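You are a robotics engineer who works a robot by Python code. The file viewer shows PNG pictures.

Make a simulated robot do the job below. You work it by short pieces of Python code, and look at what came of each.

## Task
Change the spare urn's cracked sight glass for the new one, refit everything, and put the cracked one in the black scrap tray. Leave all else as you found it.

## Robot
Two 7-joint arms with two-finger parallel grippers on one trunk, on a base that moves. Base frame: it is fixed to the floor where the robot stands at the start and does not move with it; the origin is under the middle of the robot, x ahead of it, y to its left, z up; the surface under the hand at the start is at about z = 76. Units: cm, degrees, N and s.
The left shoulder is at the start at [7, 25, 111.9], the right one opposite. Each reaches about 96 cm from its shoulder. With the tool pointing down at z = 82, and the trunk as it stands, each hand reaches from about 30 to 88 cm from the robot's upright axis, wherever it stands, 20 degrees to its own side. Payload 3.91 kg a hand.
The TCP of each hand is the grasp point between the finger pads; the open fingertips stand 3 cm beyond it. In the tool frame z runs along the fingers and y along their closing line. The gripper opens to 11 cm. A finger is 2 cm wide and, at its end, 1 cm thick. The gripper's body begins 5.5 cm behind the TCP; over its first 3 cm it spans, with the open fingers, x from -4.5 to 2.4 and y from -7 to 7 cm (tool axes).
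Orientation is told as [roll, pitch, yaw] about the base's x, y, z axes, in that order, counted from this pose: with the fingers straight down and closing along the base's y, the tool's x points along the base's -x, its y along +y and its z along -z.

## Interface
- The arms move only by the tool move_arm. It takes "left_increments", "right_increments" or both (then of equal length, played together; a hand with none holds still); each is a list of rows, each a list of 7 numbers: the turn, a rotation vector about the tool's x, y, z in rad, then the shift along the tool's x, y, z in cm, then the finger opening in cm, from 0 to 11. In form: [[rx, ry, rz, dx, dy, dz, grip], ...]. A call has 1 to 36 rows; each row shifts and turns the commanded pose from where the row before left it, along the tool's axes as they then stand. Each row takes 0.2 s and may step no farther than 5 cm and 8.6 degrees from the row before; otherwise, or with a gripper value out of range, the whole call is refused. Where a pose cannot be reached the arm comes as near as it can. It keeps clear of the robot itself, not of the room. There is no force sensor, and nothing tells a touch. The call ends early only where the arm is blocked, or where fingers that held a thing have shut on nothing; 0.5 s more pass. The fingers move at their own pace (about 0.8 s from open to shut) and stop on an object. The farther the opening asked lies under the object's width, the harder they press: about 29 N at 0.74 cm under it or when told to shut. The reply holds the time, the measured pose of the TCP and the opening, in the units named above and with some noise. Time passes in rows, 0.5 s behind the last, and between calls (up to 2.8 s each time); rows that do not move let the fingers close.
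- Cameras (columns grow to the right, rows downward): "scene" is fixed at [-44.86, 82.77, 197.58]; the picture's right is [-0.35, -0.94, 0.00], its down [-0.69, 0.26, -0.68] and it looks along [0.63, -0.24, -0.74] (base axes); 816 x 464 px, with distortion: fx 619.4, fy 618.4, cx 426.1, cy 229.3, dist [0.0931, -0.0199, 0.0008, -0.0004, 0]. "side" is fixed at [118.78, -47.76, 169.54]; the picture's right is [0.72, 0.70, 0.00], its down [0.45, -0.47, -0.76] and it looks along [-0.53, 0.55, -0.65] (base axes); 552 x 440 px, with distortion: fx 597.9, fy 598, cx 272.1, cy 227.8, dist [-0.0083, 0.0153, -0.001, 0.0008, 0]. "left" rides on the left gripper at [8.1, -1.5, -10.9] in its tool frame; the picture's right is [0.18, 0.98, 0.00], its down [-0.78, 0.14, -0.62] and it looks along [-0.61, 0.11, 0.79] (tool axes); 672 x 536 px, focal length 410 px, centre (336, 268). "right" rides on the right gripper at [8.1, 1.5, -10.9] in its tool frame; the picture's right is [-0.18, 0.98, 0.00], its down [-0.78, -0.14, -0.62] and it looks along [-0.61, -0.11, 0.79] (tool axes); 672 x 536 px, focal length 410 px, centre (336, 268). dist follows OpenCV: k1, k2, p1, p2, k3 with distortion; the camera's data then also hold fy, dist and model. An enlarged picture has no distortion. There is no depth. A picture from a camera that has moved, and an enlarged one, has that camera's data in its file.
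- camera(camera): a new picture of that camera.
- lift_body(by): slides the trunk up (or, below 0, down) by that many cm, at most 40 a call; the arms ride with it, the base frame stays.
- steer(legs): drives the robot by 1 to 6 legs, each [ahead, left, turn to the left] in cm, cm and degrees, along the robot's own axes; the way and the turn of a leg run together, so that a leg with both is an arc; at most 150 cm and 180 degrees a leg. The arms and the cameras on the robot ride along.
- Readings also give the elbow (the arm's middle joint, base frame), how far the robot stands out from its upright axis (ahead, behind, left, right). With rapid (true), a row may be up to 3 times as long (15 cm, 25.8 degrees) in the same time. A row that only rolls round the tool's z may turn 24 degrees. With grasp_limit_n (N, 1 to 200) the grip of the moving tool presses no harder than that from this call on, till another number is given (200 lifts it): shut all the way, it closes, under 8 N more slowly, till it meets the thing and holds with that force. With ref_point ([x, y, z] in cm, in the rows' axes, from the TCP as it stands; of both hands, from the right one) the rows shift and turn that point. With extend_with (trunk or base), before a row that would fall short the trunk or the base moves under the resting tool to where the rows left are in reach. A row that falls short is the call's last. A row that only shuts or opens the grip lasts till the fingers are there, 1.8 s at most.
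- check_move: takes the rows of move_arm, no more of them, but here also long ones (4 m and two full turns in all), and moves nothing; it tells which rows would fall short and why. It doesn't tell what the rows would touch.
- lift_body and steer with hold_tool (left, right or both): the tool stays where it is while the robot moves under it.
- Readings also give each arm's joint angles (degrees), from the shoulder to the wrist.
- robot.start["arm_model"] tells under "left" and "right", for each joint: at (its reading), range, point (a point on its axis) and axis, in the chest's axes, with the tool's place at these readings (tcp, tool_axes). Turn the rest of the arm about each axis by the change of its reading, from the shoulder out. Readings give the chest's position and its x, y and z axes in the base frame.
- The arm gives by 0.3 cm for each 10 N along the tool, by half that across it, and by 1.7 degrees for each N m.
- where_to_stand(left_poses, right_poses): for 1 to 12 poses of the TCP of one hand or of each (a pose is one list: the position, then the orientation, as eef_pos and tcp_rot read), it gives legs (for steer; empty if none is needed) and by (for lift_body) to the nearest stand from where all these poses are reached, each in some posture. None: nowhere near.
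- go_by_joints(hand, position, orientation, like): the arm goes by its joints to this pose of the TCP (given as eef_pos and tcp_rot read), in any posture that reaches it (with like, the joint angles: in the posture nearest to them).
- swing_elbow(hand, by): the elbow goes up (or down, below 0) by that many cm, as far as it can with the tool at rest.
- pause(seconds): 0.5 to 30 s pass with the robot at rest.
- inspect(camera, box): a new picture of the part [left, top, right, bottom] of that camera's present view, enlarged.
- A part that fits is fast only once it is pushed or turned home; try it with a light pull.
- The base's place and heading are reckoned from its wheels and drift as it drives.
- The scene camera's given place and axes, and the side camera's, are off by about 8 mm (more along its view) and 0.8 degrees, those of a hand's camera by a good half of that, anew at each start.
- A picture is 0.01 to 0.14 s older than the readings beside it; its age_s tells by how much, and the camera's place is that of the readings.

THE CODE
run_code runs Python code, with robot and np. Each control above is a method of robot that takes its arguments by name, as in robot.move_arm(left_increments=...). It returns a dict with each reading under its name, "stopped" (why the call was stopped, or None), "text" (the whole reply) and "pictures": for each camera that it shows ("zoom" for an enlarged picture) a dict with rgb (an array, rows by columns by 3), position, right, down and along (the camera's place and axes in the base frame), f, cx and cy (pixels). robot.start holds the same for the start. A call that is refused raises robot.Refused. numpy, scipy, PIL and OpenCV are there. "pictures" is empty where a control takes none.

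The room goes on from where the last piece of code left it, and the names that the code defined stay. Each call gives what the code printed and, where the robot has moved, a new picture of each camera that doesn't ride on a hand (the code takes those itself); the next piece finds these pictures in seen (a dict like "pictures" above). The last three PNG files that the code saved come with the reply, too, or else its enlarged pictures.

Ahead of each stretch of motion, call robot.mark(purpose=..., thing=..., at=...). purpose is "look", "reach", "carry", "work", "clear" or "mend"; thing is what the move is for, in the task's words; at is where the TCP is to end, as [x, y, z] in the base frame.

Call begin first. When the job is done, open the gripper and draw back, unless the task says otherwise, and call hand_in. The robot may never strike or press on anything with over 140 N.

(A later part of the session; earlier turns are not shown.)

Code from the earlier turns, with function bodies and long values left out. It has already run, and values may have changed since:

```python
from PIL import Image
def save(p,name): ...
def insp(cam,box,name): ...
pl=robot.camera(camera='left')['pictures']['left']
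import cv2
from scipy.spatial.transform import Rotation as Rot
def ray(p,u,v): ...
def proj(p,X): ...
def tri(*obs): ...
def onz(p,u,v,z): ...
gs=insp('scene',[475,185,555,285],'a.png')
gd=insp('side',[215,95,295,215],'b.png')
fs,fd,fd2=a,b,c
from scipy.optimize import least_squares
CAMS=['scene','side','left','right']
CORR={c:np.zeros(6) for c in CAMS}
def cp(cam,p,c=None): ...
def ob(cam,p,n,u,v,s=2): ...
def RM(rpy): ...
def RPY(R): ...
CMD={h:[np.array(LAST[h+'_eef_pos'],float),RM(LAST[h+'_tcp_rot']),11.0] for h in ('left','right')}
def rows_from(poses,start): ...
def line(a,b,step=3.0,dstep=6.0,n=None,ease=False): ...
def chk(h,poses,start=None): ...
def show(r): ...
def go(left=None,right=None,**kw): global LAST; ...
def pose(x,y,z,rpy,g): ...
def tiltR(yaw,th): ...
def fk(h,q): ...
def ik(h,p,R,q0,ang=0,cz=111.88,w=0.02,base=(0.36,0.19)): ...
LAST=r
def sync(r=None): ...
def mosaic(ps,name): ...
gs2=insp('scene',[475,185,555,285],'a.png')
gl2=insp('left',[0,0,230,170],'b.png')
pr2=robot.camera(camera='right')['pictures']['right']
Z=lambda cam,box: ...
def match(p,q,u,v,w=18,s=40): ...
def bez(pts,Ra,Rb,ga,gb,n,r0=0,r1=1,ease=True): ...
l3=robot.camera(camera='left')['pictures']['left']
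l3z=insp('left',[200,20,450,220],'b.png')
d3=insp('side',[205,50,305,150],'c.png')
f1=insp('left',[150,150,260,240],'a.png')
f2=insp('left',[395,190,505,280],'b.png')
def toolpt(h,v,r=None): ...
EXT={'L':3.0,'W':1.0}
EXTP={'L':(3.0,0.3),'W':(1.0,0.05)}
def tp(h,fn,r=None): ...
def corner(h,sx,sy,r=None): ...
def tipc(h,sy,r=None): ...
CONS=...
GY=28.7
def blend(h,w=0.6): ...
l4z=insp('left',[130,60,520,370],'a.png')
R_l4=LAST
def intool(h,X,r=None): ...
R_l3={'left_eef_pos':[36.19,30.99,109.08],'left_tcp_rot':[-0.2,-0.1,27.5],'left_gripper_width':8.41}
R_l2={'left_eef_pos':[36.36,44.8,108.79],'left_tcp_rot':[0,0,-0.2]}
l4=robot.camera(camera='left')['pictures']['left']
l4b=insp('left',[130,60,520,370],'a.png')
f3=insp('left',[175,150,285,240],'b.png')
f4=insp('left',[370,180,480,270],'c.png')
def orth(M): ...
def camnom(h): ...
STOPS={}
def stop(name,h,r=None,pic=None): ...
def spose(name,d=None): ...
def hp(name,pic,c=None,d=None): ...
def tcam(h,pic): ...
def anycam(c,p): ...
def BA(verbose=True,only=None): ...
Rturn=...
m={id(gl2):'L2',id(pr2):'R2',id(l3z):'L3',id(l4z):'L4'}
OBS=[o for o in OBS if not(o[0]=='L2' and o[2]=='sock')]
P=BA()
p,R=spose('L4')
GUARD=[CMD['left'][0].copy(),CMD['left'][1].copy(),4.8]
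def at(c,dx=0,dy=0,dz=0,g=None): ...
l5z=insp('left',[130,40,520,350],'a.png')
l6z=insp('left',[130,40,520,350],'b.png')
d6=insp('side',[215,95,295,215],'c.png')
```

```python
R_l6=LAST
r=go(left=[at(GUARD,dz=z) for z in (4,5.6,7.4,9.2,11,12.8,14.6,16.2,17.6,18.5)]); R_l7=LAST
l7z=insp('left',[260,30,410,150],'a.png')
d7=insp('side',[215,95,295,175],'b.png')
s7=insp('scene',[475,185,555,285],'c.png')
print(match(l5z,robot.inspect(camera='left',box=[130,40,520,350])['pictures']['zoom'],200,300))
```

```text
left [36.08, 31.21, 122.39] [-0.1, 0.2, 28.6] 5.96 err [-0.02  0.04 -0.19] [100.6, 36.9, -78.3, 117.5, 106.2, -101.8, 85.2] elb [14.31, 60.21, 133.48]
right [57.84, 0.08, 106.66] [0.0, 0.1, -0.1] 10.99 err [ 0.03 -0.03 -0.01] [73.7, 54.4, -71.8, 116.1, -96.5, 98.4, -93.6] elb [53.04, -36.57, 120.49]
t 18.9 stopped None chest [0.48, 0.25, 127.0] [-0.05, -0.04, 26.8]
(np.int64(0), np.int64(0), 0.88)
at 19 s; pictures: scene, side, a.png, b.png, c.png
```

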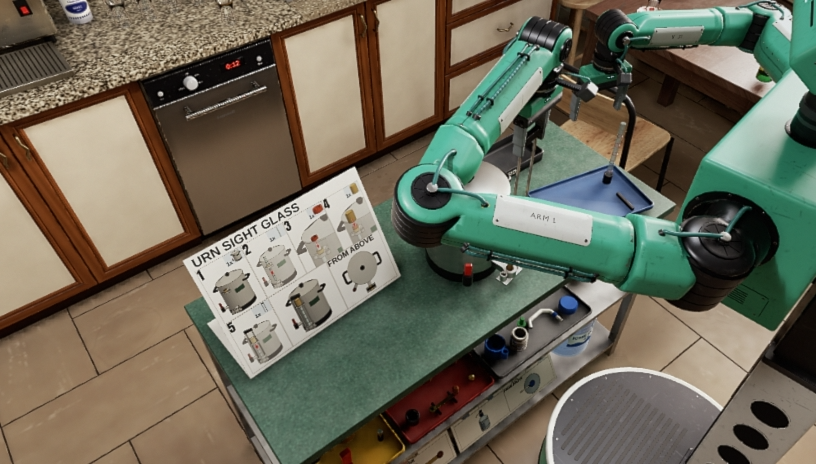

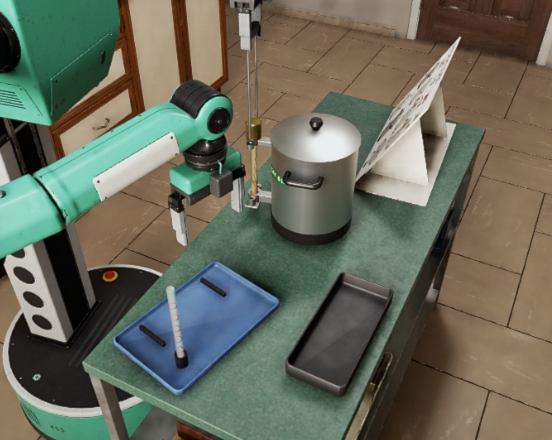

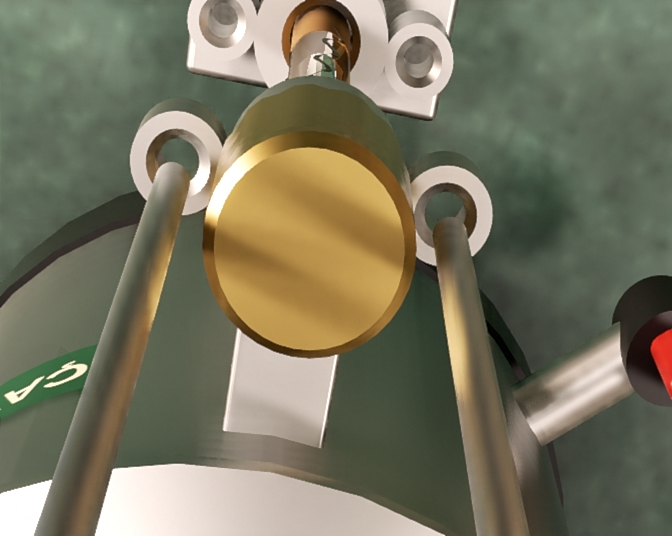

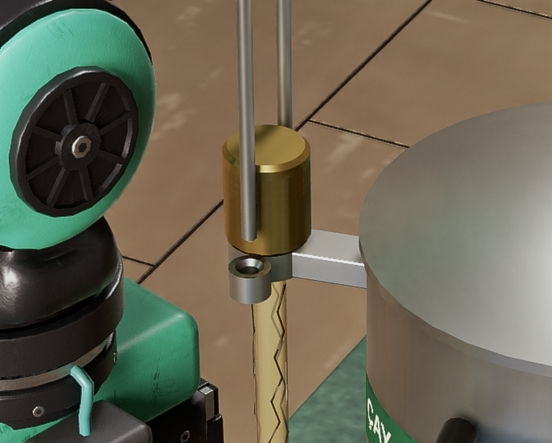

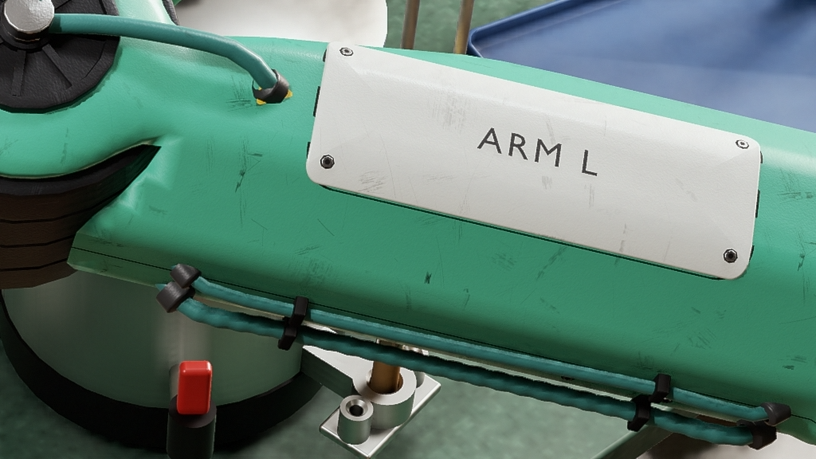

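```python
stop('L6','left',R_l6,l6z);stop('L7','left',R_l7,l7z)
ob('L7',l7z,'ue-',178,162);ob('L7',l7z,'ue+',446,216);ob('L7',l7z,'le-',223,23);ob('L7',l7z,'le+',420,61);ob('L7',l7z,'cap',309,248)
ob('L6',l6z,'ue-',256,165);ob('L6',l6z,'ue+',421,196);ob('L6',l6z,'le-',293,42);ob('L6',l6z,'le+',398,68);ob('L6',l6z,'cap',335,240,3)
ob('side',d7,'cap',266,146);ob('side',d7,'ue-',249.5,267)
P=BA()
c=CMD['left']; PARK=pose(26,57,127.5,[0,0,-5],4.8)
pL=[at(GUARD,dz=19.8),at(GUARD,dz=21.6),at(GUARD,dz=23.2)]
pL+=bez([pL[-1][0],pL[-1][0]+[-.5,1,1.2],[33,40,128],PARK[0]],c[1],PARK[1],4.8,4.8,10)
blend('right',1.0); c=CMD['right']
G=((P['ue+']+P['ue-'])/2)[:2]; print(G)
pR=[c]*3+bez([c[0],[46,18,110],[*G,110.5],[*G,107.5]],c[1],RM([0,0,GY]),11,5.0,13)
print([round(float(np.linalg.norm((a[0]-b[0])[:2])),1) for a,b in zip(pL+[pL[-1]]*3,pR)])
r=robot.check_move(left_increments=rows_from(pL+[pL[-1]]*3,CMD['left']),right_increments=rows_from(pR,CMD['right'])); print(r['text'])
if 'every row' in r['text']:
    robot.mark(purpose='reach',thing='brass cap (left hand holds the guard aside)',at=[*G,107.5])
    r=go(left=pL,right=pR); R_8=LAST
    r8=robot.camera(camera='right')['pictures']['right']
    r8z=insp('right',[210,20,470,260],'a.png')
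    l8=robot.camera(camera='left')['pictures']['left']; save(l8,'b.png')
    d8=insp('side',[215,80,295,160],'c.png')
```

```text
scene [ 0.104 -0.261 -0.225 -0.076 -0.115  0.109] [0.356 0.403 0.525 0.164 0.146 0.159]
side [ 0.014 -0.089  0.315 -0.473 -0.047 -0.023] [0.313 0.34  0.453 0.168 0.143 0.152]
left [ 0.529 -0.091  0.822 -0.197 -0.203  0.16 ] [0.033 0.13  0.17  0.103 0.116 0.109]
right [ 0.062  0.165  0.069 -0.257  0.178 -0.034] [0.187 0.202 0.276 0.247 0.241 0.262]
{'L': 2.956, 'W': 0.967} [0.21  0.014]
L4 [ 36.107  31.183 104.082] [-0.139  0.101 28.632] [ 0.051  0.029  0.018  0.018 -0.032  0.004]
L6 [ 36.148  31.174 107.165] [-0.155  0.226 28.608] [-0.017 -0.018 -0.01  -0.004  0.003  0.007]
L7 [ 36.086  31.166 122.463] [-0.071  0.246 28.604] [-0.017 -0.006  0.004 -0.034  0.042 -0.009]
bar+ [ 34.81  33.7  104.22] [0.17 0.15 0.26]
bar- [ 37.6   28.59 104.23] [0.17 0.15 0.25]
cap [ 36.12  31.12 101.42] [0.04 0.04 0.23]
hold [ 58.9  -10.59  79.47] [0.15 0.15 0.31]
le+ [34.98 33.32 82.03] [0.04 0.04 0.26]
le- [37.29 28.98 82.03] [0.04 0.04 0.26]
ng [ 59.06 -10.57  97.08] [0.14 0.14 0.25]
sock [36.13 31.15 81.91] [0.05 0.04 0.33]
ue+ [34.99 33.33 97.29] [0.04 0.04 0.22]
ue- [37.3  28.99 97.29] [0.04 0.04 0.22]
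[36.143 31.156]
[37.9, 37.9, 37.9, 37.8, 37.8, 37.8, 37.8, 37.7, 37.5, 37.1, 36.4, 35.4, 34.0, 31.2, 29.0, 27.8]
every row is in reach
left [26.0, 57.15, 127.43] [0.4, -0.2, -4.7] 5.96 err [ 0.    0.15 -0.07] [108.8, 68.8, -81.5, 109.6, 105.4, -111.8, 12.9] elb [-7.78, 65.06, 132.47]
right [36.01, 31.12, 107.39] [-0.1, 0.3, 28.6] 4.98 err [-0.13 -0.04 -0.11] [84.5, 3.5, -84.9, 98.9, -94.6, 95.4, -87.1] elb [53.51, -1.86, 123.26]
t 23.1 stopped None chest [0.26, 0.39, 126.93] [-0.05, -0.04, 26.8]
at 23 s; pictures: scene, side, a.png, b.png, c.png
```

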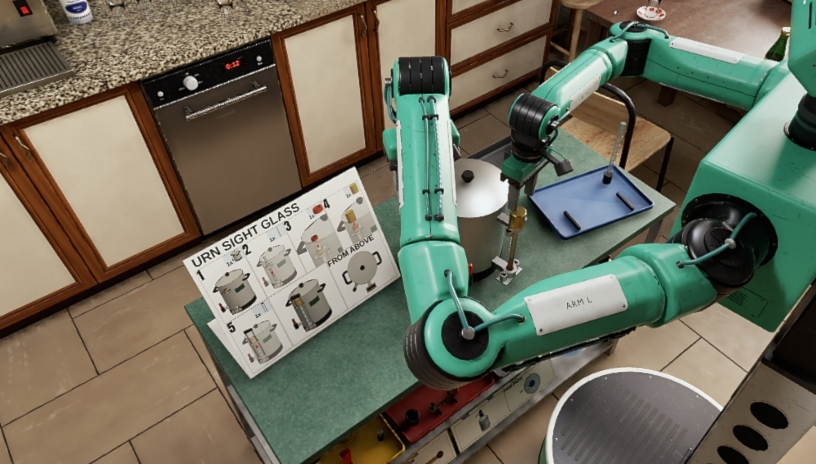

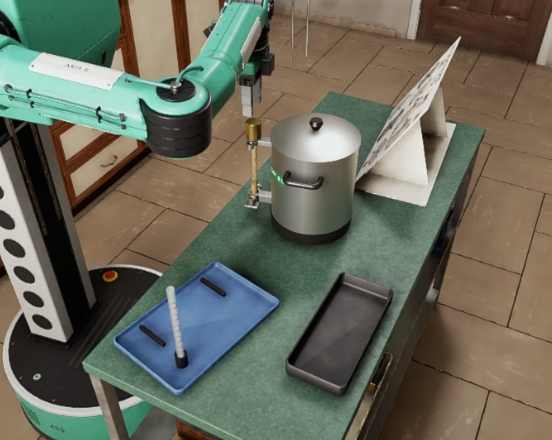

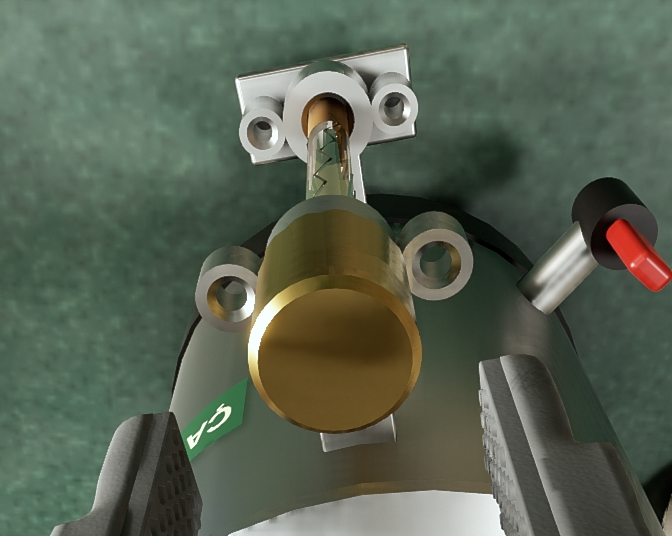

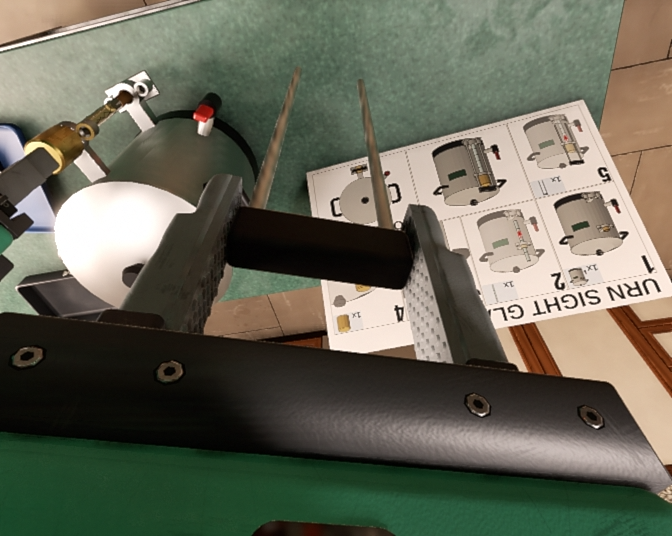

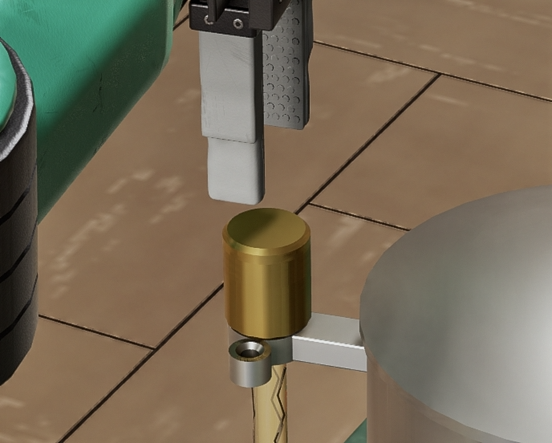

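```python
g1=Z('right',[230,160,340,250]); g2=Z('right',[350,140,460,230]); mosaic([g1,g2],'a.png')
l8z=insp('left',[0,60,170,200],'b.png')
s8=insp('scene',[480,175,550,245],'c.png')
```

```text
at 23 s; pictures: a.png, b.png, c.png
```

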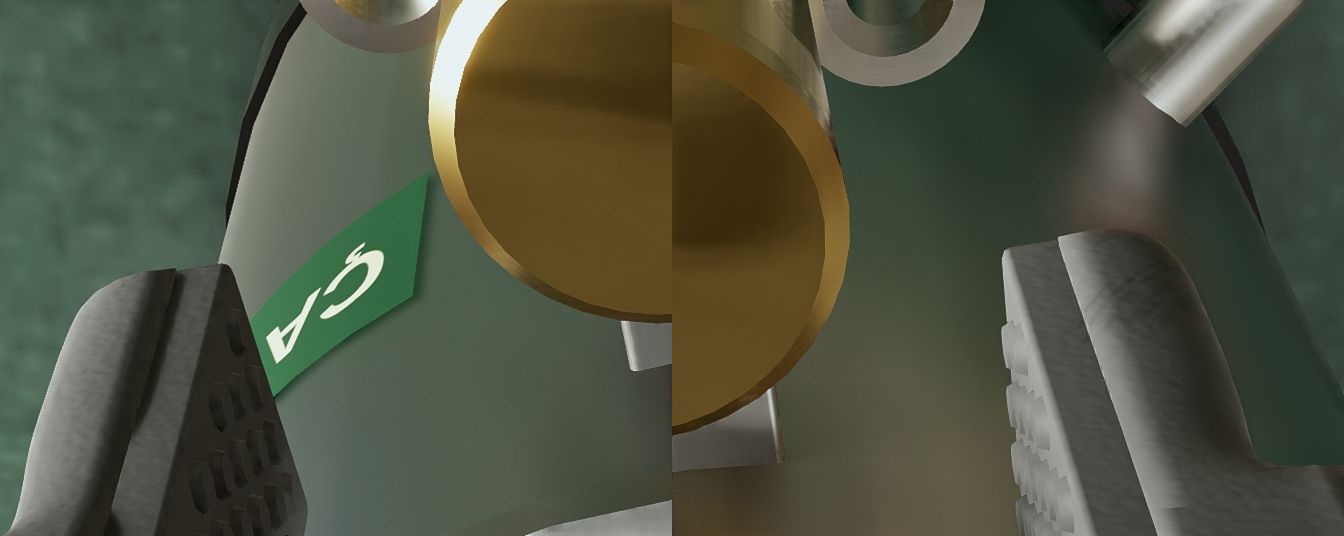

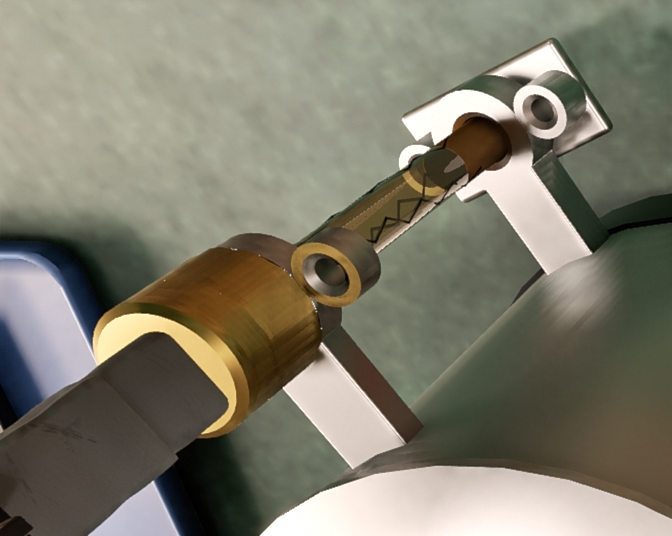

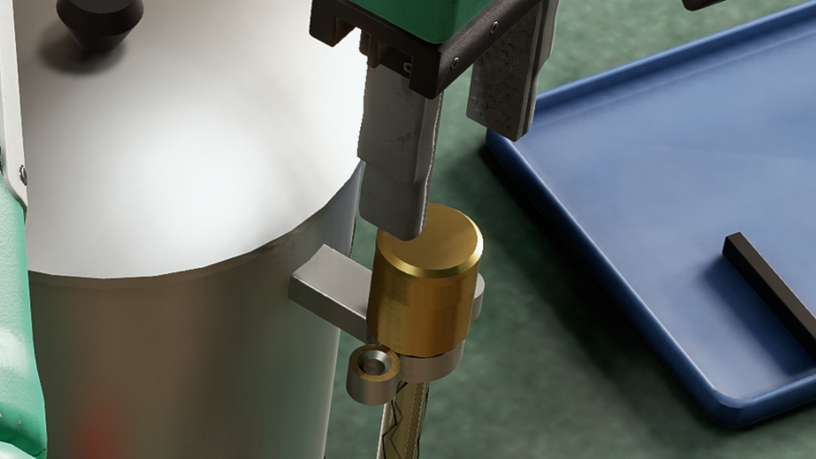

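```python
stop('L8','left',R_8,l8);stop('R8','right',R_8,r8)
ob('L8',l8z,'ue+',325.5,273);ob('L8',l8z,'le+',540,110);ob('L8',l8z,'pl+',554,37);ob('L8',l8z,'pl-',401,117)
ob('R8',r8z,'ue-',230,298);ob('R8',r8z,'ue+',438,264);ob('R8',r8z,'le-',262,132);ob('R8',r8z,'le+',395,107);ob('R8',r8z,'sock',328.5,119.5);ob('R8',r8z,'cap',335,358);ob('R8',r8z,'pl+',408,45);ob('R8',r8z,'pl-',235,77)
ob('R8',g1,('R8',1,-1),229,262,4);ob('R8',g1,('R8',-1,-1),309,512,6);ob('R8',g2,('R8',1,1),1002-672,248,4)
ob('scene',s8,'ue+',374,362);ob('scene',s8,'cap',431,238);ob('scene',s8,('R8',-1,-1),466,117);ob('scene',s8,('R8',1,-1),516,142)
ob('side',d8,('R8',-1,1),304,130)
P=BA()
print(onz(hp('R8',r8z),247,355,101.2),onz(hp('R8',r8z),423,352,101.2))
print('cap bottom',[proj(cp('side',d8),[*(G+1.62*np.array([.72,-.69])),z]).round() for z in (97.2,97.4,97.6)])
```

```text
scene [-0.001 -0.132  0.113 -0.015 -0.058  0.142] [0.279 0.331 0.459 0.145 0.122 0.135]
side [-0.002 -0.236  0.236 -0.51  -0.036 -0.012] [0.303 0.335 0.412 0.161 0.14  0.134]
left [ 0.567  0.016  0.697 -0.194 -0.346  0.215] [0.027 0.123 0.163 0.087 0.091 0.094]
right [-0.234 -0.076  0.514 -0.311  0.45   0.079] [0.045 0.125 0.175 0.139 0.162 0.174]
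{'L': 2.787, 'W': 0.964} [0.2   0.012]
L7 [ 36.08   31.179 122.463] [-0.049  0.244 28.605] [-0.023  0.006  0.004 -0.014  0.051 -0.008]
L8 [ 25.969  57.115 127.551] [ 0.325 -0.194 -4.672] [-0.015 -0.032  0.012 -0.068  0.024 -0.035]
R8 [ 36.062  31.057 107.432] [-0.043  0.244 28.589] [ 0.002 -0.011  0.037  0.01   0.002  0.   ]
bar+ [ 34.76  33.74 104.27] [0.16 0.14 0.25]
bar- [ 37.55  28.64 104.28] [0.16 0.14 0.25]
cap [ 36.15  31.14 101.48] [0.04 0.03 0.21]
hold [ 58.88 -10.54  79.5 ] [0.11 0.11 0.31]
le+ [35.01 33.33 82.1 ] [0.04 0.04 0.25]
le- [37.32 28.98 82.1 ] [0.04 0.04 0.25]
ng [ 58.92 -10.48  97.05] [0.09 0.1  0.24]
sock [36.16 31.15 81.98] [0.04 0.04 0.3 ]
ue+ [35.02 33.34 97.38] [0.03 0.03 0.21]
ue- [37.32 28.99 97.38] [0.04 0.03 0.21]
[ 36.74  29.52 101.2 ] [ 35.58  32.81 101.2 ]
cap bottom [array([269., 344.]), array([269., 340.]), array([269., 336.])]
at 23 s; pictures: none, as the robot has not moved
```

```python
G=np.array([36.16,31.15])
CMD['right'][0]=spose('R8')[0].copy(); CMD['right'][1]=spose('R8')[1].copy()
CAPG=pose(*G,101.2,[0,0,GY],4.3)
robot.mark(purpose='reach',thing='brass cap',at=list(CAPG[0]))
r=go(right=line(CMD['right'],CAPG,n=5,ease=True)+[CAPG,at(CAPG,g=0)],grasp_limit_n=25); R_9=LAST
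BOXR=[190,30,490,330]; BOXD=[215,80,295,160]; BOXL=[0,60,170,200]; BOXS=[480,175,550,245]
r9z=insp('right',BOXR,'a.png'); d9=Z('side',BOXD)
robot.mark(purpose='work',thing='brass cap',at=list(CAPG[0]+[0,0,6]))
r=go(right=[at(CAPG,dz=z,g=0) for z in (.2,.45)])
r10z=insp('right',BOXR,'b.png'); d10=Z('side',BOXD); mosaic([d9,d10],'c.png')
print(match(d8,d10,250,365),match(d8,d10,330,335))
```

```text
left [26.0, 57.13, 127.44] [0.4, -0.2, -4.7] 5.96 err [ 0.    0.13 -0.06] [108.8, 68.8, -81.5, 109.5, 105.4, -111.8, 12.8] elb [-7.78, 65.06, 132.47]
right [35.93, 31.1, 101.23] [-0.1, -0.3, 28.6] 3.41 err [-0.23 -0.05  0.03] [80.3, 3.6, -89.9, 98.1, -100.3, 91.0, -87.6] elb [52.79, -1.66, 119.97]
t 25.3 stopped None chest [0.25, 0.35, 126.93] [-0.05, -0.05, 26.8]
left [26.03, 57.04, 127.53] [0.3, -0.1, -4.6] 5.96 err [0.03 0.04 0.03] [108.9, 68.8, -81.5, 109.6, 105.4, -111.8, 12.9] elb [-7.78, 65.06, 132.47]
right [36.1, 31.18, 101.33] [0.0, -0.2, 28.7] 3.41 err [-0.06  0.03 -0.32] [80.4, 3.7, -89.7, 98.2, -100.0, 91.1, -87.6] elb [52.79, -1.66, 119.97]
t 26.1 stopped None chest [0.55, 0.47, 126.81] [-0.05, -0.04, 26.8]
(np.int64(2), np.int64(-1), 0.96) (np.int64(2), np.int64(-1), 0.99)
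at 26 s; pictures: scene, side, a.png, b.png, c.png
```

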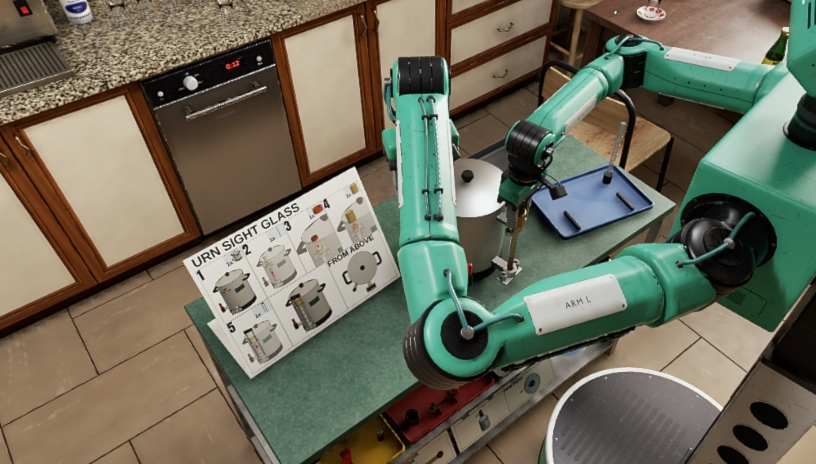

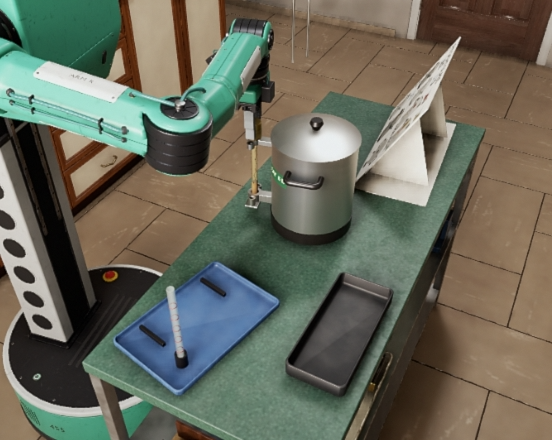

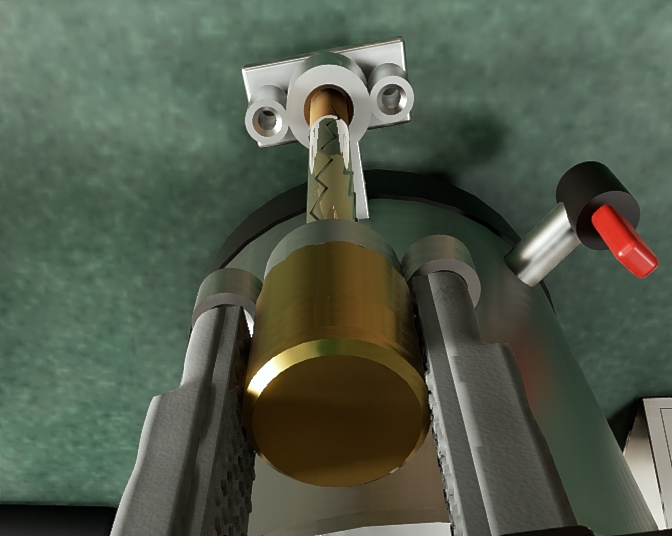

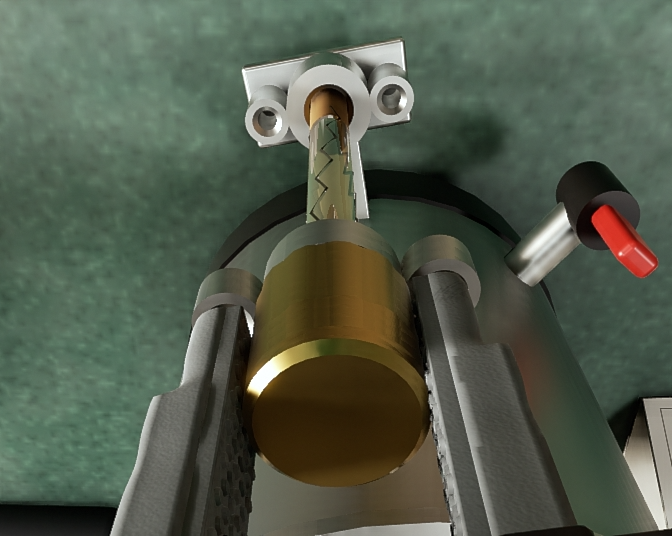

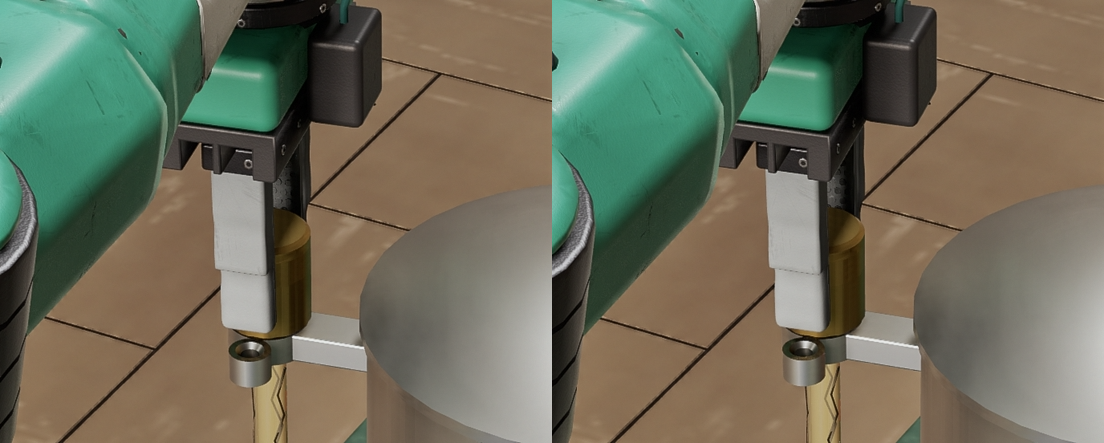

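```python
a=insp('scene',[330,180,380,235],'a.png')
b=insp('scene',[295,215,345,265],'b.png')
c1=Z('left',[320,265,420,345]); c2=Z('left',[550,180,640,260]); mosaic([c1,c2],'c.png')
for nm,p,box in (('a.png',a,(330,60,530,380)),('b.png',b,(300,130,500,400))):
    Image.fromarray(p['rgb'].astype('uint8')).crop(box).resize(((box[2]-box[0])*3,(box[3]-box[1])*3),Image.LANCZOS).save(nm)
```

```text
at 26 s; pictures: c.png, a.png, b.png
```

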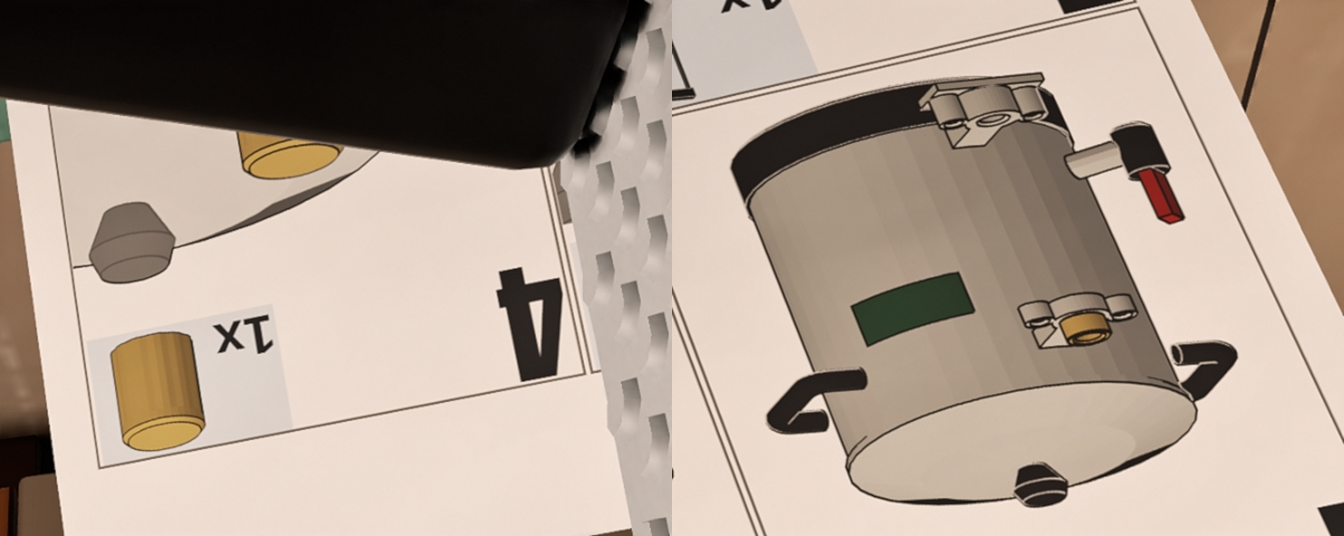

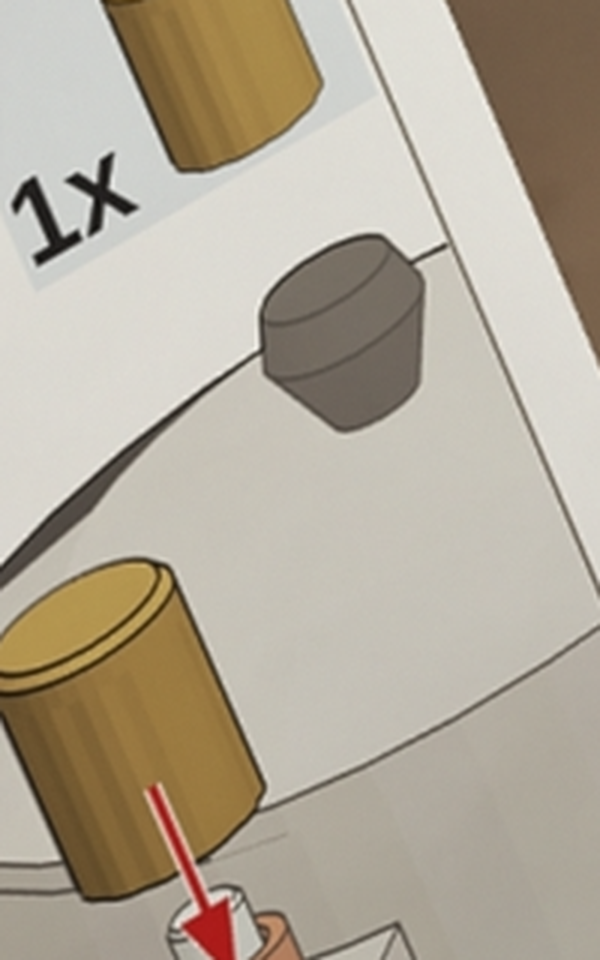

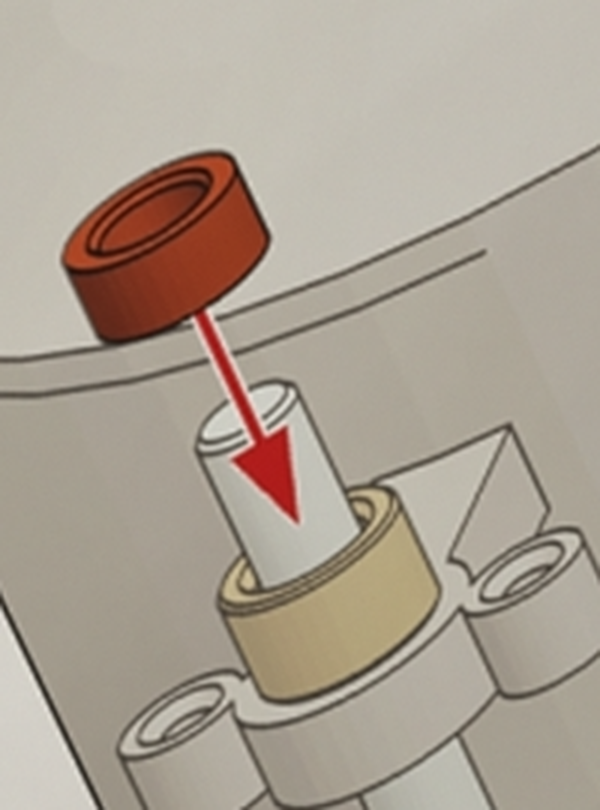

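```python
print(onz(tcam('right',r9z),338,419,-0.25))
dd=Z('side',[215,95,295,215])
def subm(p,q,u,v,w=20):
    g=lambda x:cv2.cvtColor(x['rgb'].astype('uint8'),cv2.COLOR_RGB2GRAY).astype('float32')
    s=25;T=cv2.getRectSubPix(g(p),(2*w+1,2*w+1),(u,v)); I=cv2.getRectSubPix(g(q),(2*(w+s)+1,2*(w+s)+1),(u,v))
    m=cv2.matchTemplate(I,T,cv2.TM_CCOEFF_NORMED); j,i=np.unravel_index(m.argmax(),m.shape)
    if min(i,j)<1 or max(i,j)>=2*s: return None
    f=lambda a,b,c:0.5*(a-c)/(a-2*b+c)
    return round(float(i-s+f(*m[j,i-1:i+2])),1),round(float(j-s+f(*m[j-1:j+2,i])),1),round(float(m.max()),2)
print('knob',subm(d6,dd,500,105),'lower',subm(d6,dd,264,400),'handle',subm(d6,dd,500,330))
ss=Z('scene',[475,185,555,285]); print('plate',subm(gs2,ss,360,435),'tap',subm(gs2,ss,196,385))
print(subm(r9z,r10z,330,100),subm(r9z,r10z,330,240),subm(r9z,r10z,330,350))
```

```text
[ 0.03  0.04 -0.25]
knob (1.6, -0.1, 0.98) lower (0.3, -0.7, 0.97) handle (1.2, 0.1, 0.99)
plate (-0.1, -1.0, 0.98) tap (9.9, -0.2, 0.83)
(0.2, 0.0, 0.97) (-0.4, 0.0, 0.98) (-0.4, -0.0, 0.98)
at 26 s; pictures: 131_zoom.png, 132_zoom.png
```

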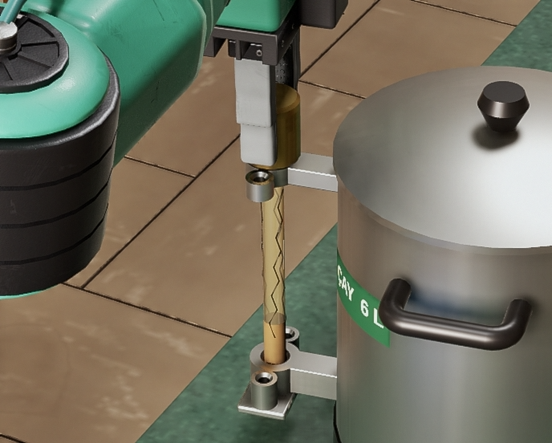

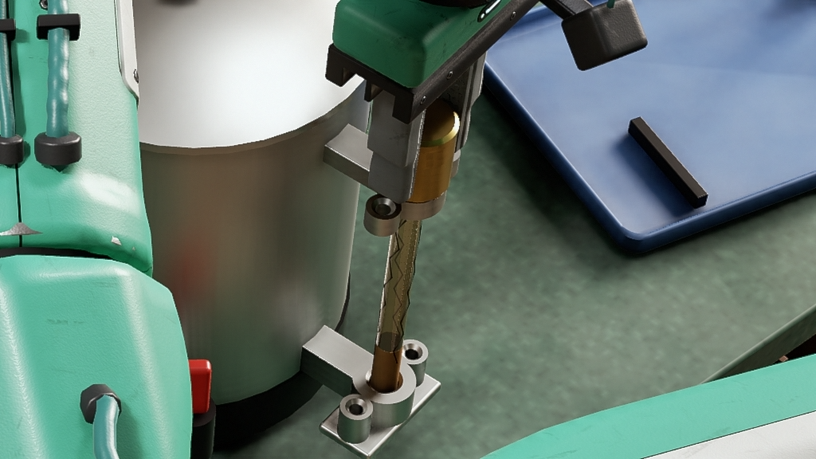

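```python
r=go(right=[pose(*G,101.6,[0,0,GY+a],0) for a in (4,10,16,22)]); R_11=LAST
r11z=insp('right',BOXR,'a.png'); d11=Z('side',BOXD); l11=Z('left',BOXL); mosaic([d11,l11],'b.png')
dd=Z('side',[215,95,295,215]);print('knob',subm(d6,dd,500,105),'lower',subm(d6,dd,264,400),'handle',subm(d6,dd,500,330))
```

```text
left [25.99, 57.0, 127.55] [0.2, -0.2, -4.7] 5.96 err [-0.01  0.    0.05] [108.9, 68.9, -81.5, 109.6, 105.4, -111.8, 12.9] elb [-7.78, 65.06, 132.47]
right [36.09, 31.16, 101.32] [0.0, -0.1, 50.5] 3.41 err [-0.07  0.01 -0.28] [81.4, 3.7, -90.8, 98.1, -99.0, 89.8, -109.5] elb [52.99, -1.87, 120.6]
t 27.2 stopped None chest [0.53, 0.45, 126.83] [-0.05, -0.04, 26.8]
knob (1.2, -0.1, 0.99) lower (0.2, -0.9, 0.98) handle (0.6, -0.1, 0.99)
at 27 s; pictures: scene, side, a.png, b.png
```

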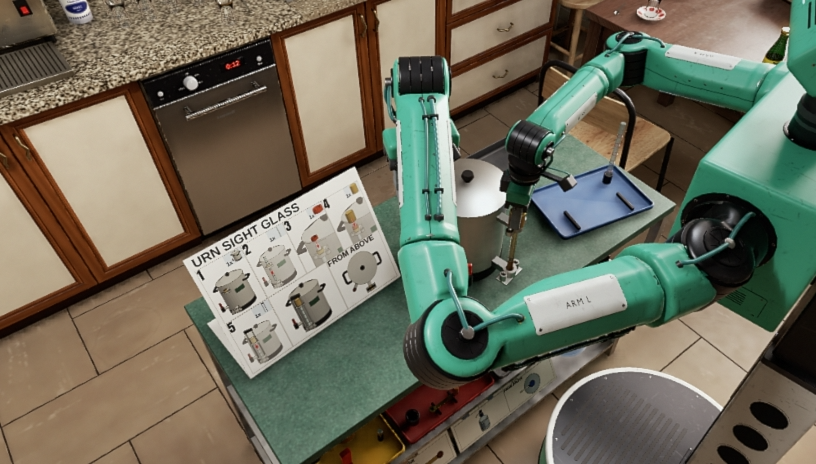

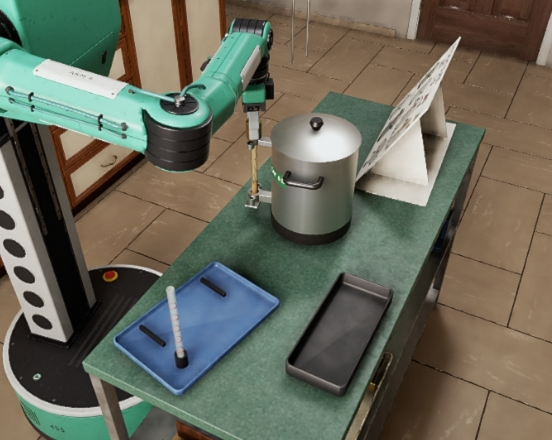

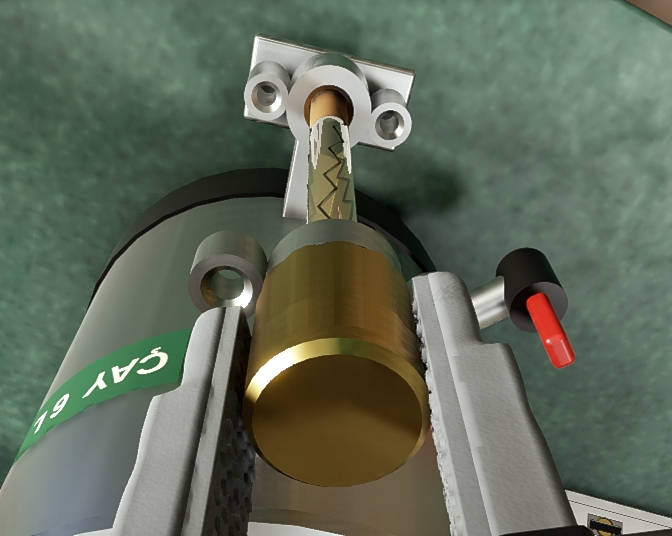

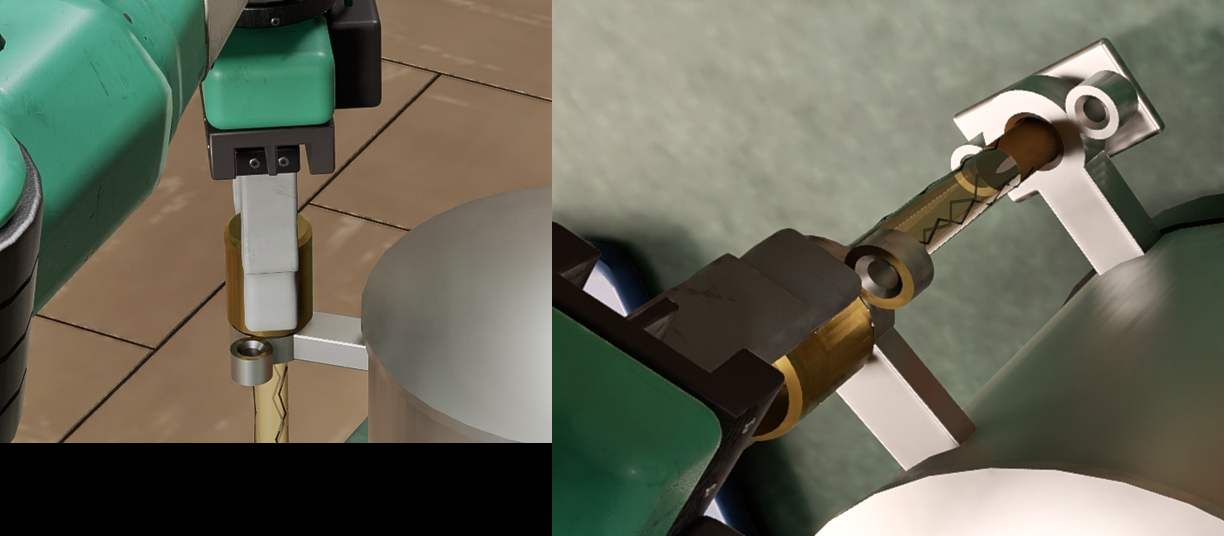

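```python
r=go(right=[pose(*G,z,[0,0,GY+22],0) for z in (101.75,101.95)]); R_12=LAST
r12z=insp('right',BOXR,'a.png'); d12=Z('side',BOXD); l12=Z('left',BOXL); mosaic([d12,l12],'b.png')
def urn():
    dd=Z('side',[215,95,295,215]);print('knob',subm(d6,dd,500,105),'lower',subm(d6,dd,264,400),'handle',subm(d6,dd,500,330))
urn()
```

```text
left [26.04, 57.03, 127.53] [0.3, -0.2, -4.5] 5.96 err [0.04 0.03 0.03] [108.9, 68.9, -81.4, 109.7, 105.5, -111.8, 13.0] elb [-7.66, 65.35, 132.47]
right [36.26, 31.22, 101.47] [0.1, 0.1, 50.6] 3.41 err [ 0.1   0.07 -0.48] [81.5, 3.7, -90.6, 98.0, -98.7, 89.9, -109.6] elb [53.07, -1.92, 121.19]
t 28.0 stopped None chest [0.5, 0.46, 126.89] [-0.05, -0.04, 26.8]
knob (4.3, -0.2, 0.99) lower (0.6, -2.4, 0.96) handle (3.0, 0.0, 0.99)
at 28 s; pictures: scene, side, a.png, b.png
```

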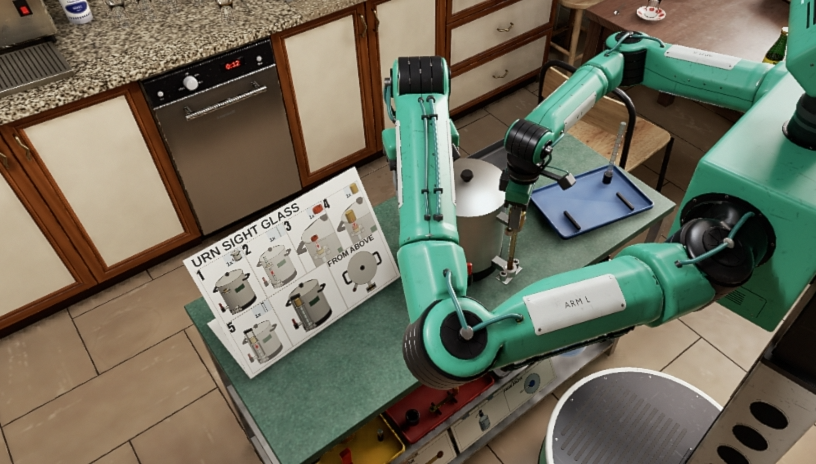

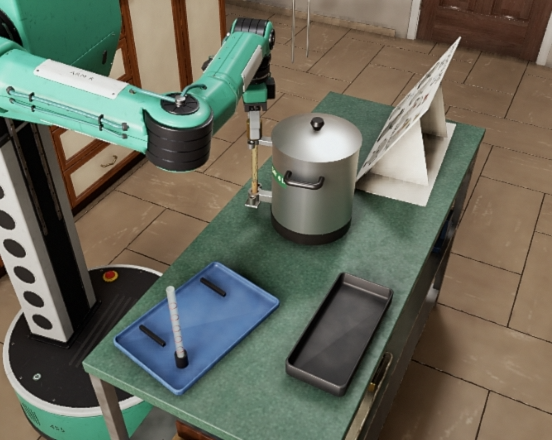

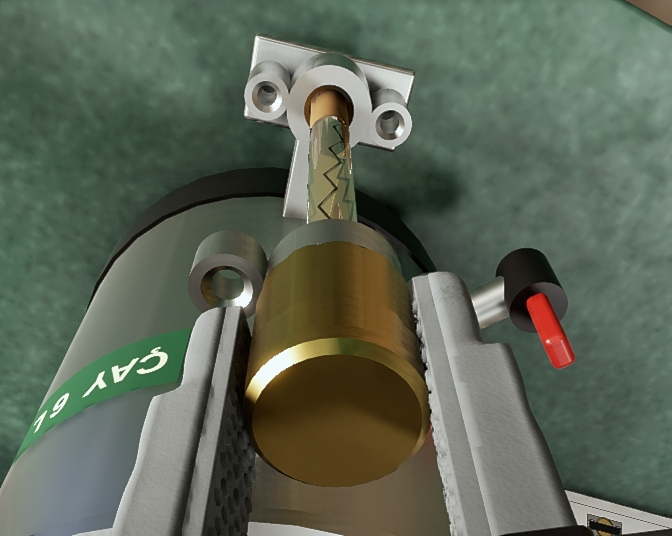

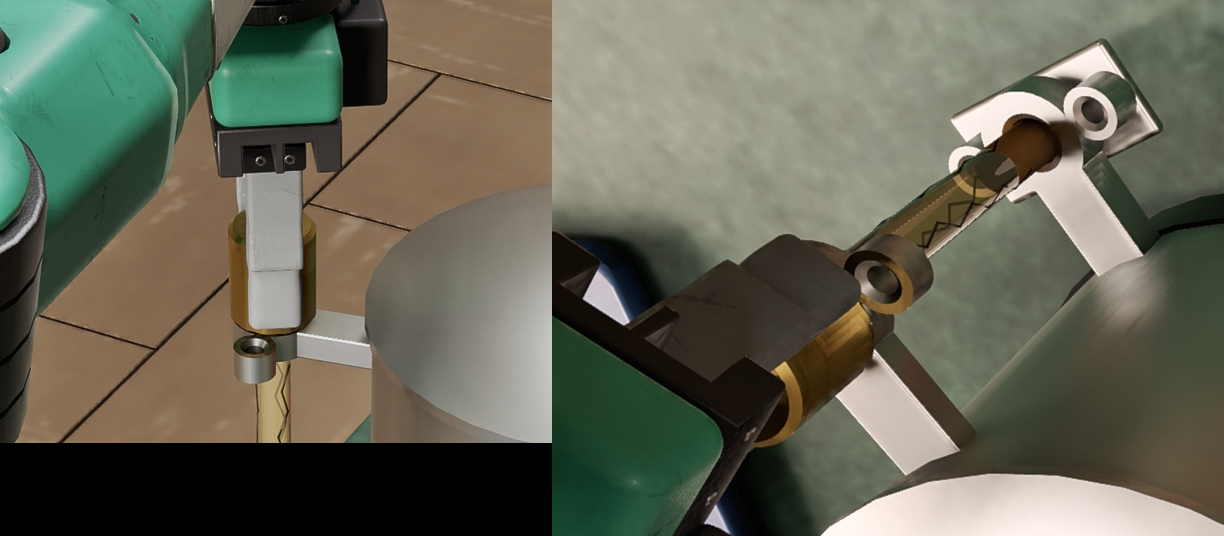

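```python
BOXE=[285,120,395,210]
e12=Z('right',BOXE)
ps=[pose(*G,z,[0,0,GY+a],0) for z,a in ((101.7,26),(101.55,34),(101.55,44),(101.55,54),(101.55,64),(101.55,72),(101.55,77))]
r=chk('right',ps)
if 'every row' in r['text']:
    r=go(right=ps); R_13=LAST
    r13z=insp('right',BOXR,'a.png'); d13=Z('side',BOXD); l13=Z('left',BOXL); mosaic([d13,l13],'b.png')
    e13=Z('right',BOXE); mosaic([e12,e13],'c.png'); urn()
```

```text
every row is in reach
left [25.99, 57.04, 127.51] [0.3, -0.3, -4.5] 5.96 err [-0.01  0.04  0.01] [108.9, 68.9, -81.5, 109.6, 105.4, -111.8, 12.9] elb [-7.66, 65.35, 132.47]
right [36.1, 31.26, 101.22] [-0.1, 0.1, 105.7] 3.41 err [-0.06  0.11 -0.33] [83.8, 3.6, -93.2, 98.2, -97.1, 87.4, -164.1] elb [53.32, -1.85, 122.2]
t 29.9 stopped None chest [0.45, 0.38, 126.83] [-0.05, -0.04, 26.8]
knob (-0.4, -0.4, 0.97) lower (-0.1, -1.1, 0.98) handle (-2.1, -0.4, 0.96)
at 30 s; pictures: scene, side, a.png, b.png, c.png
```

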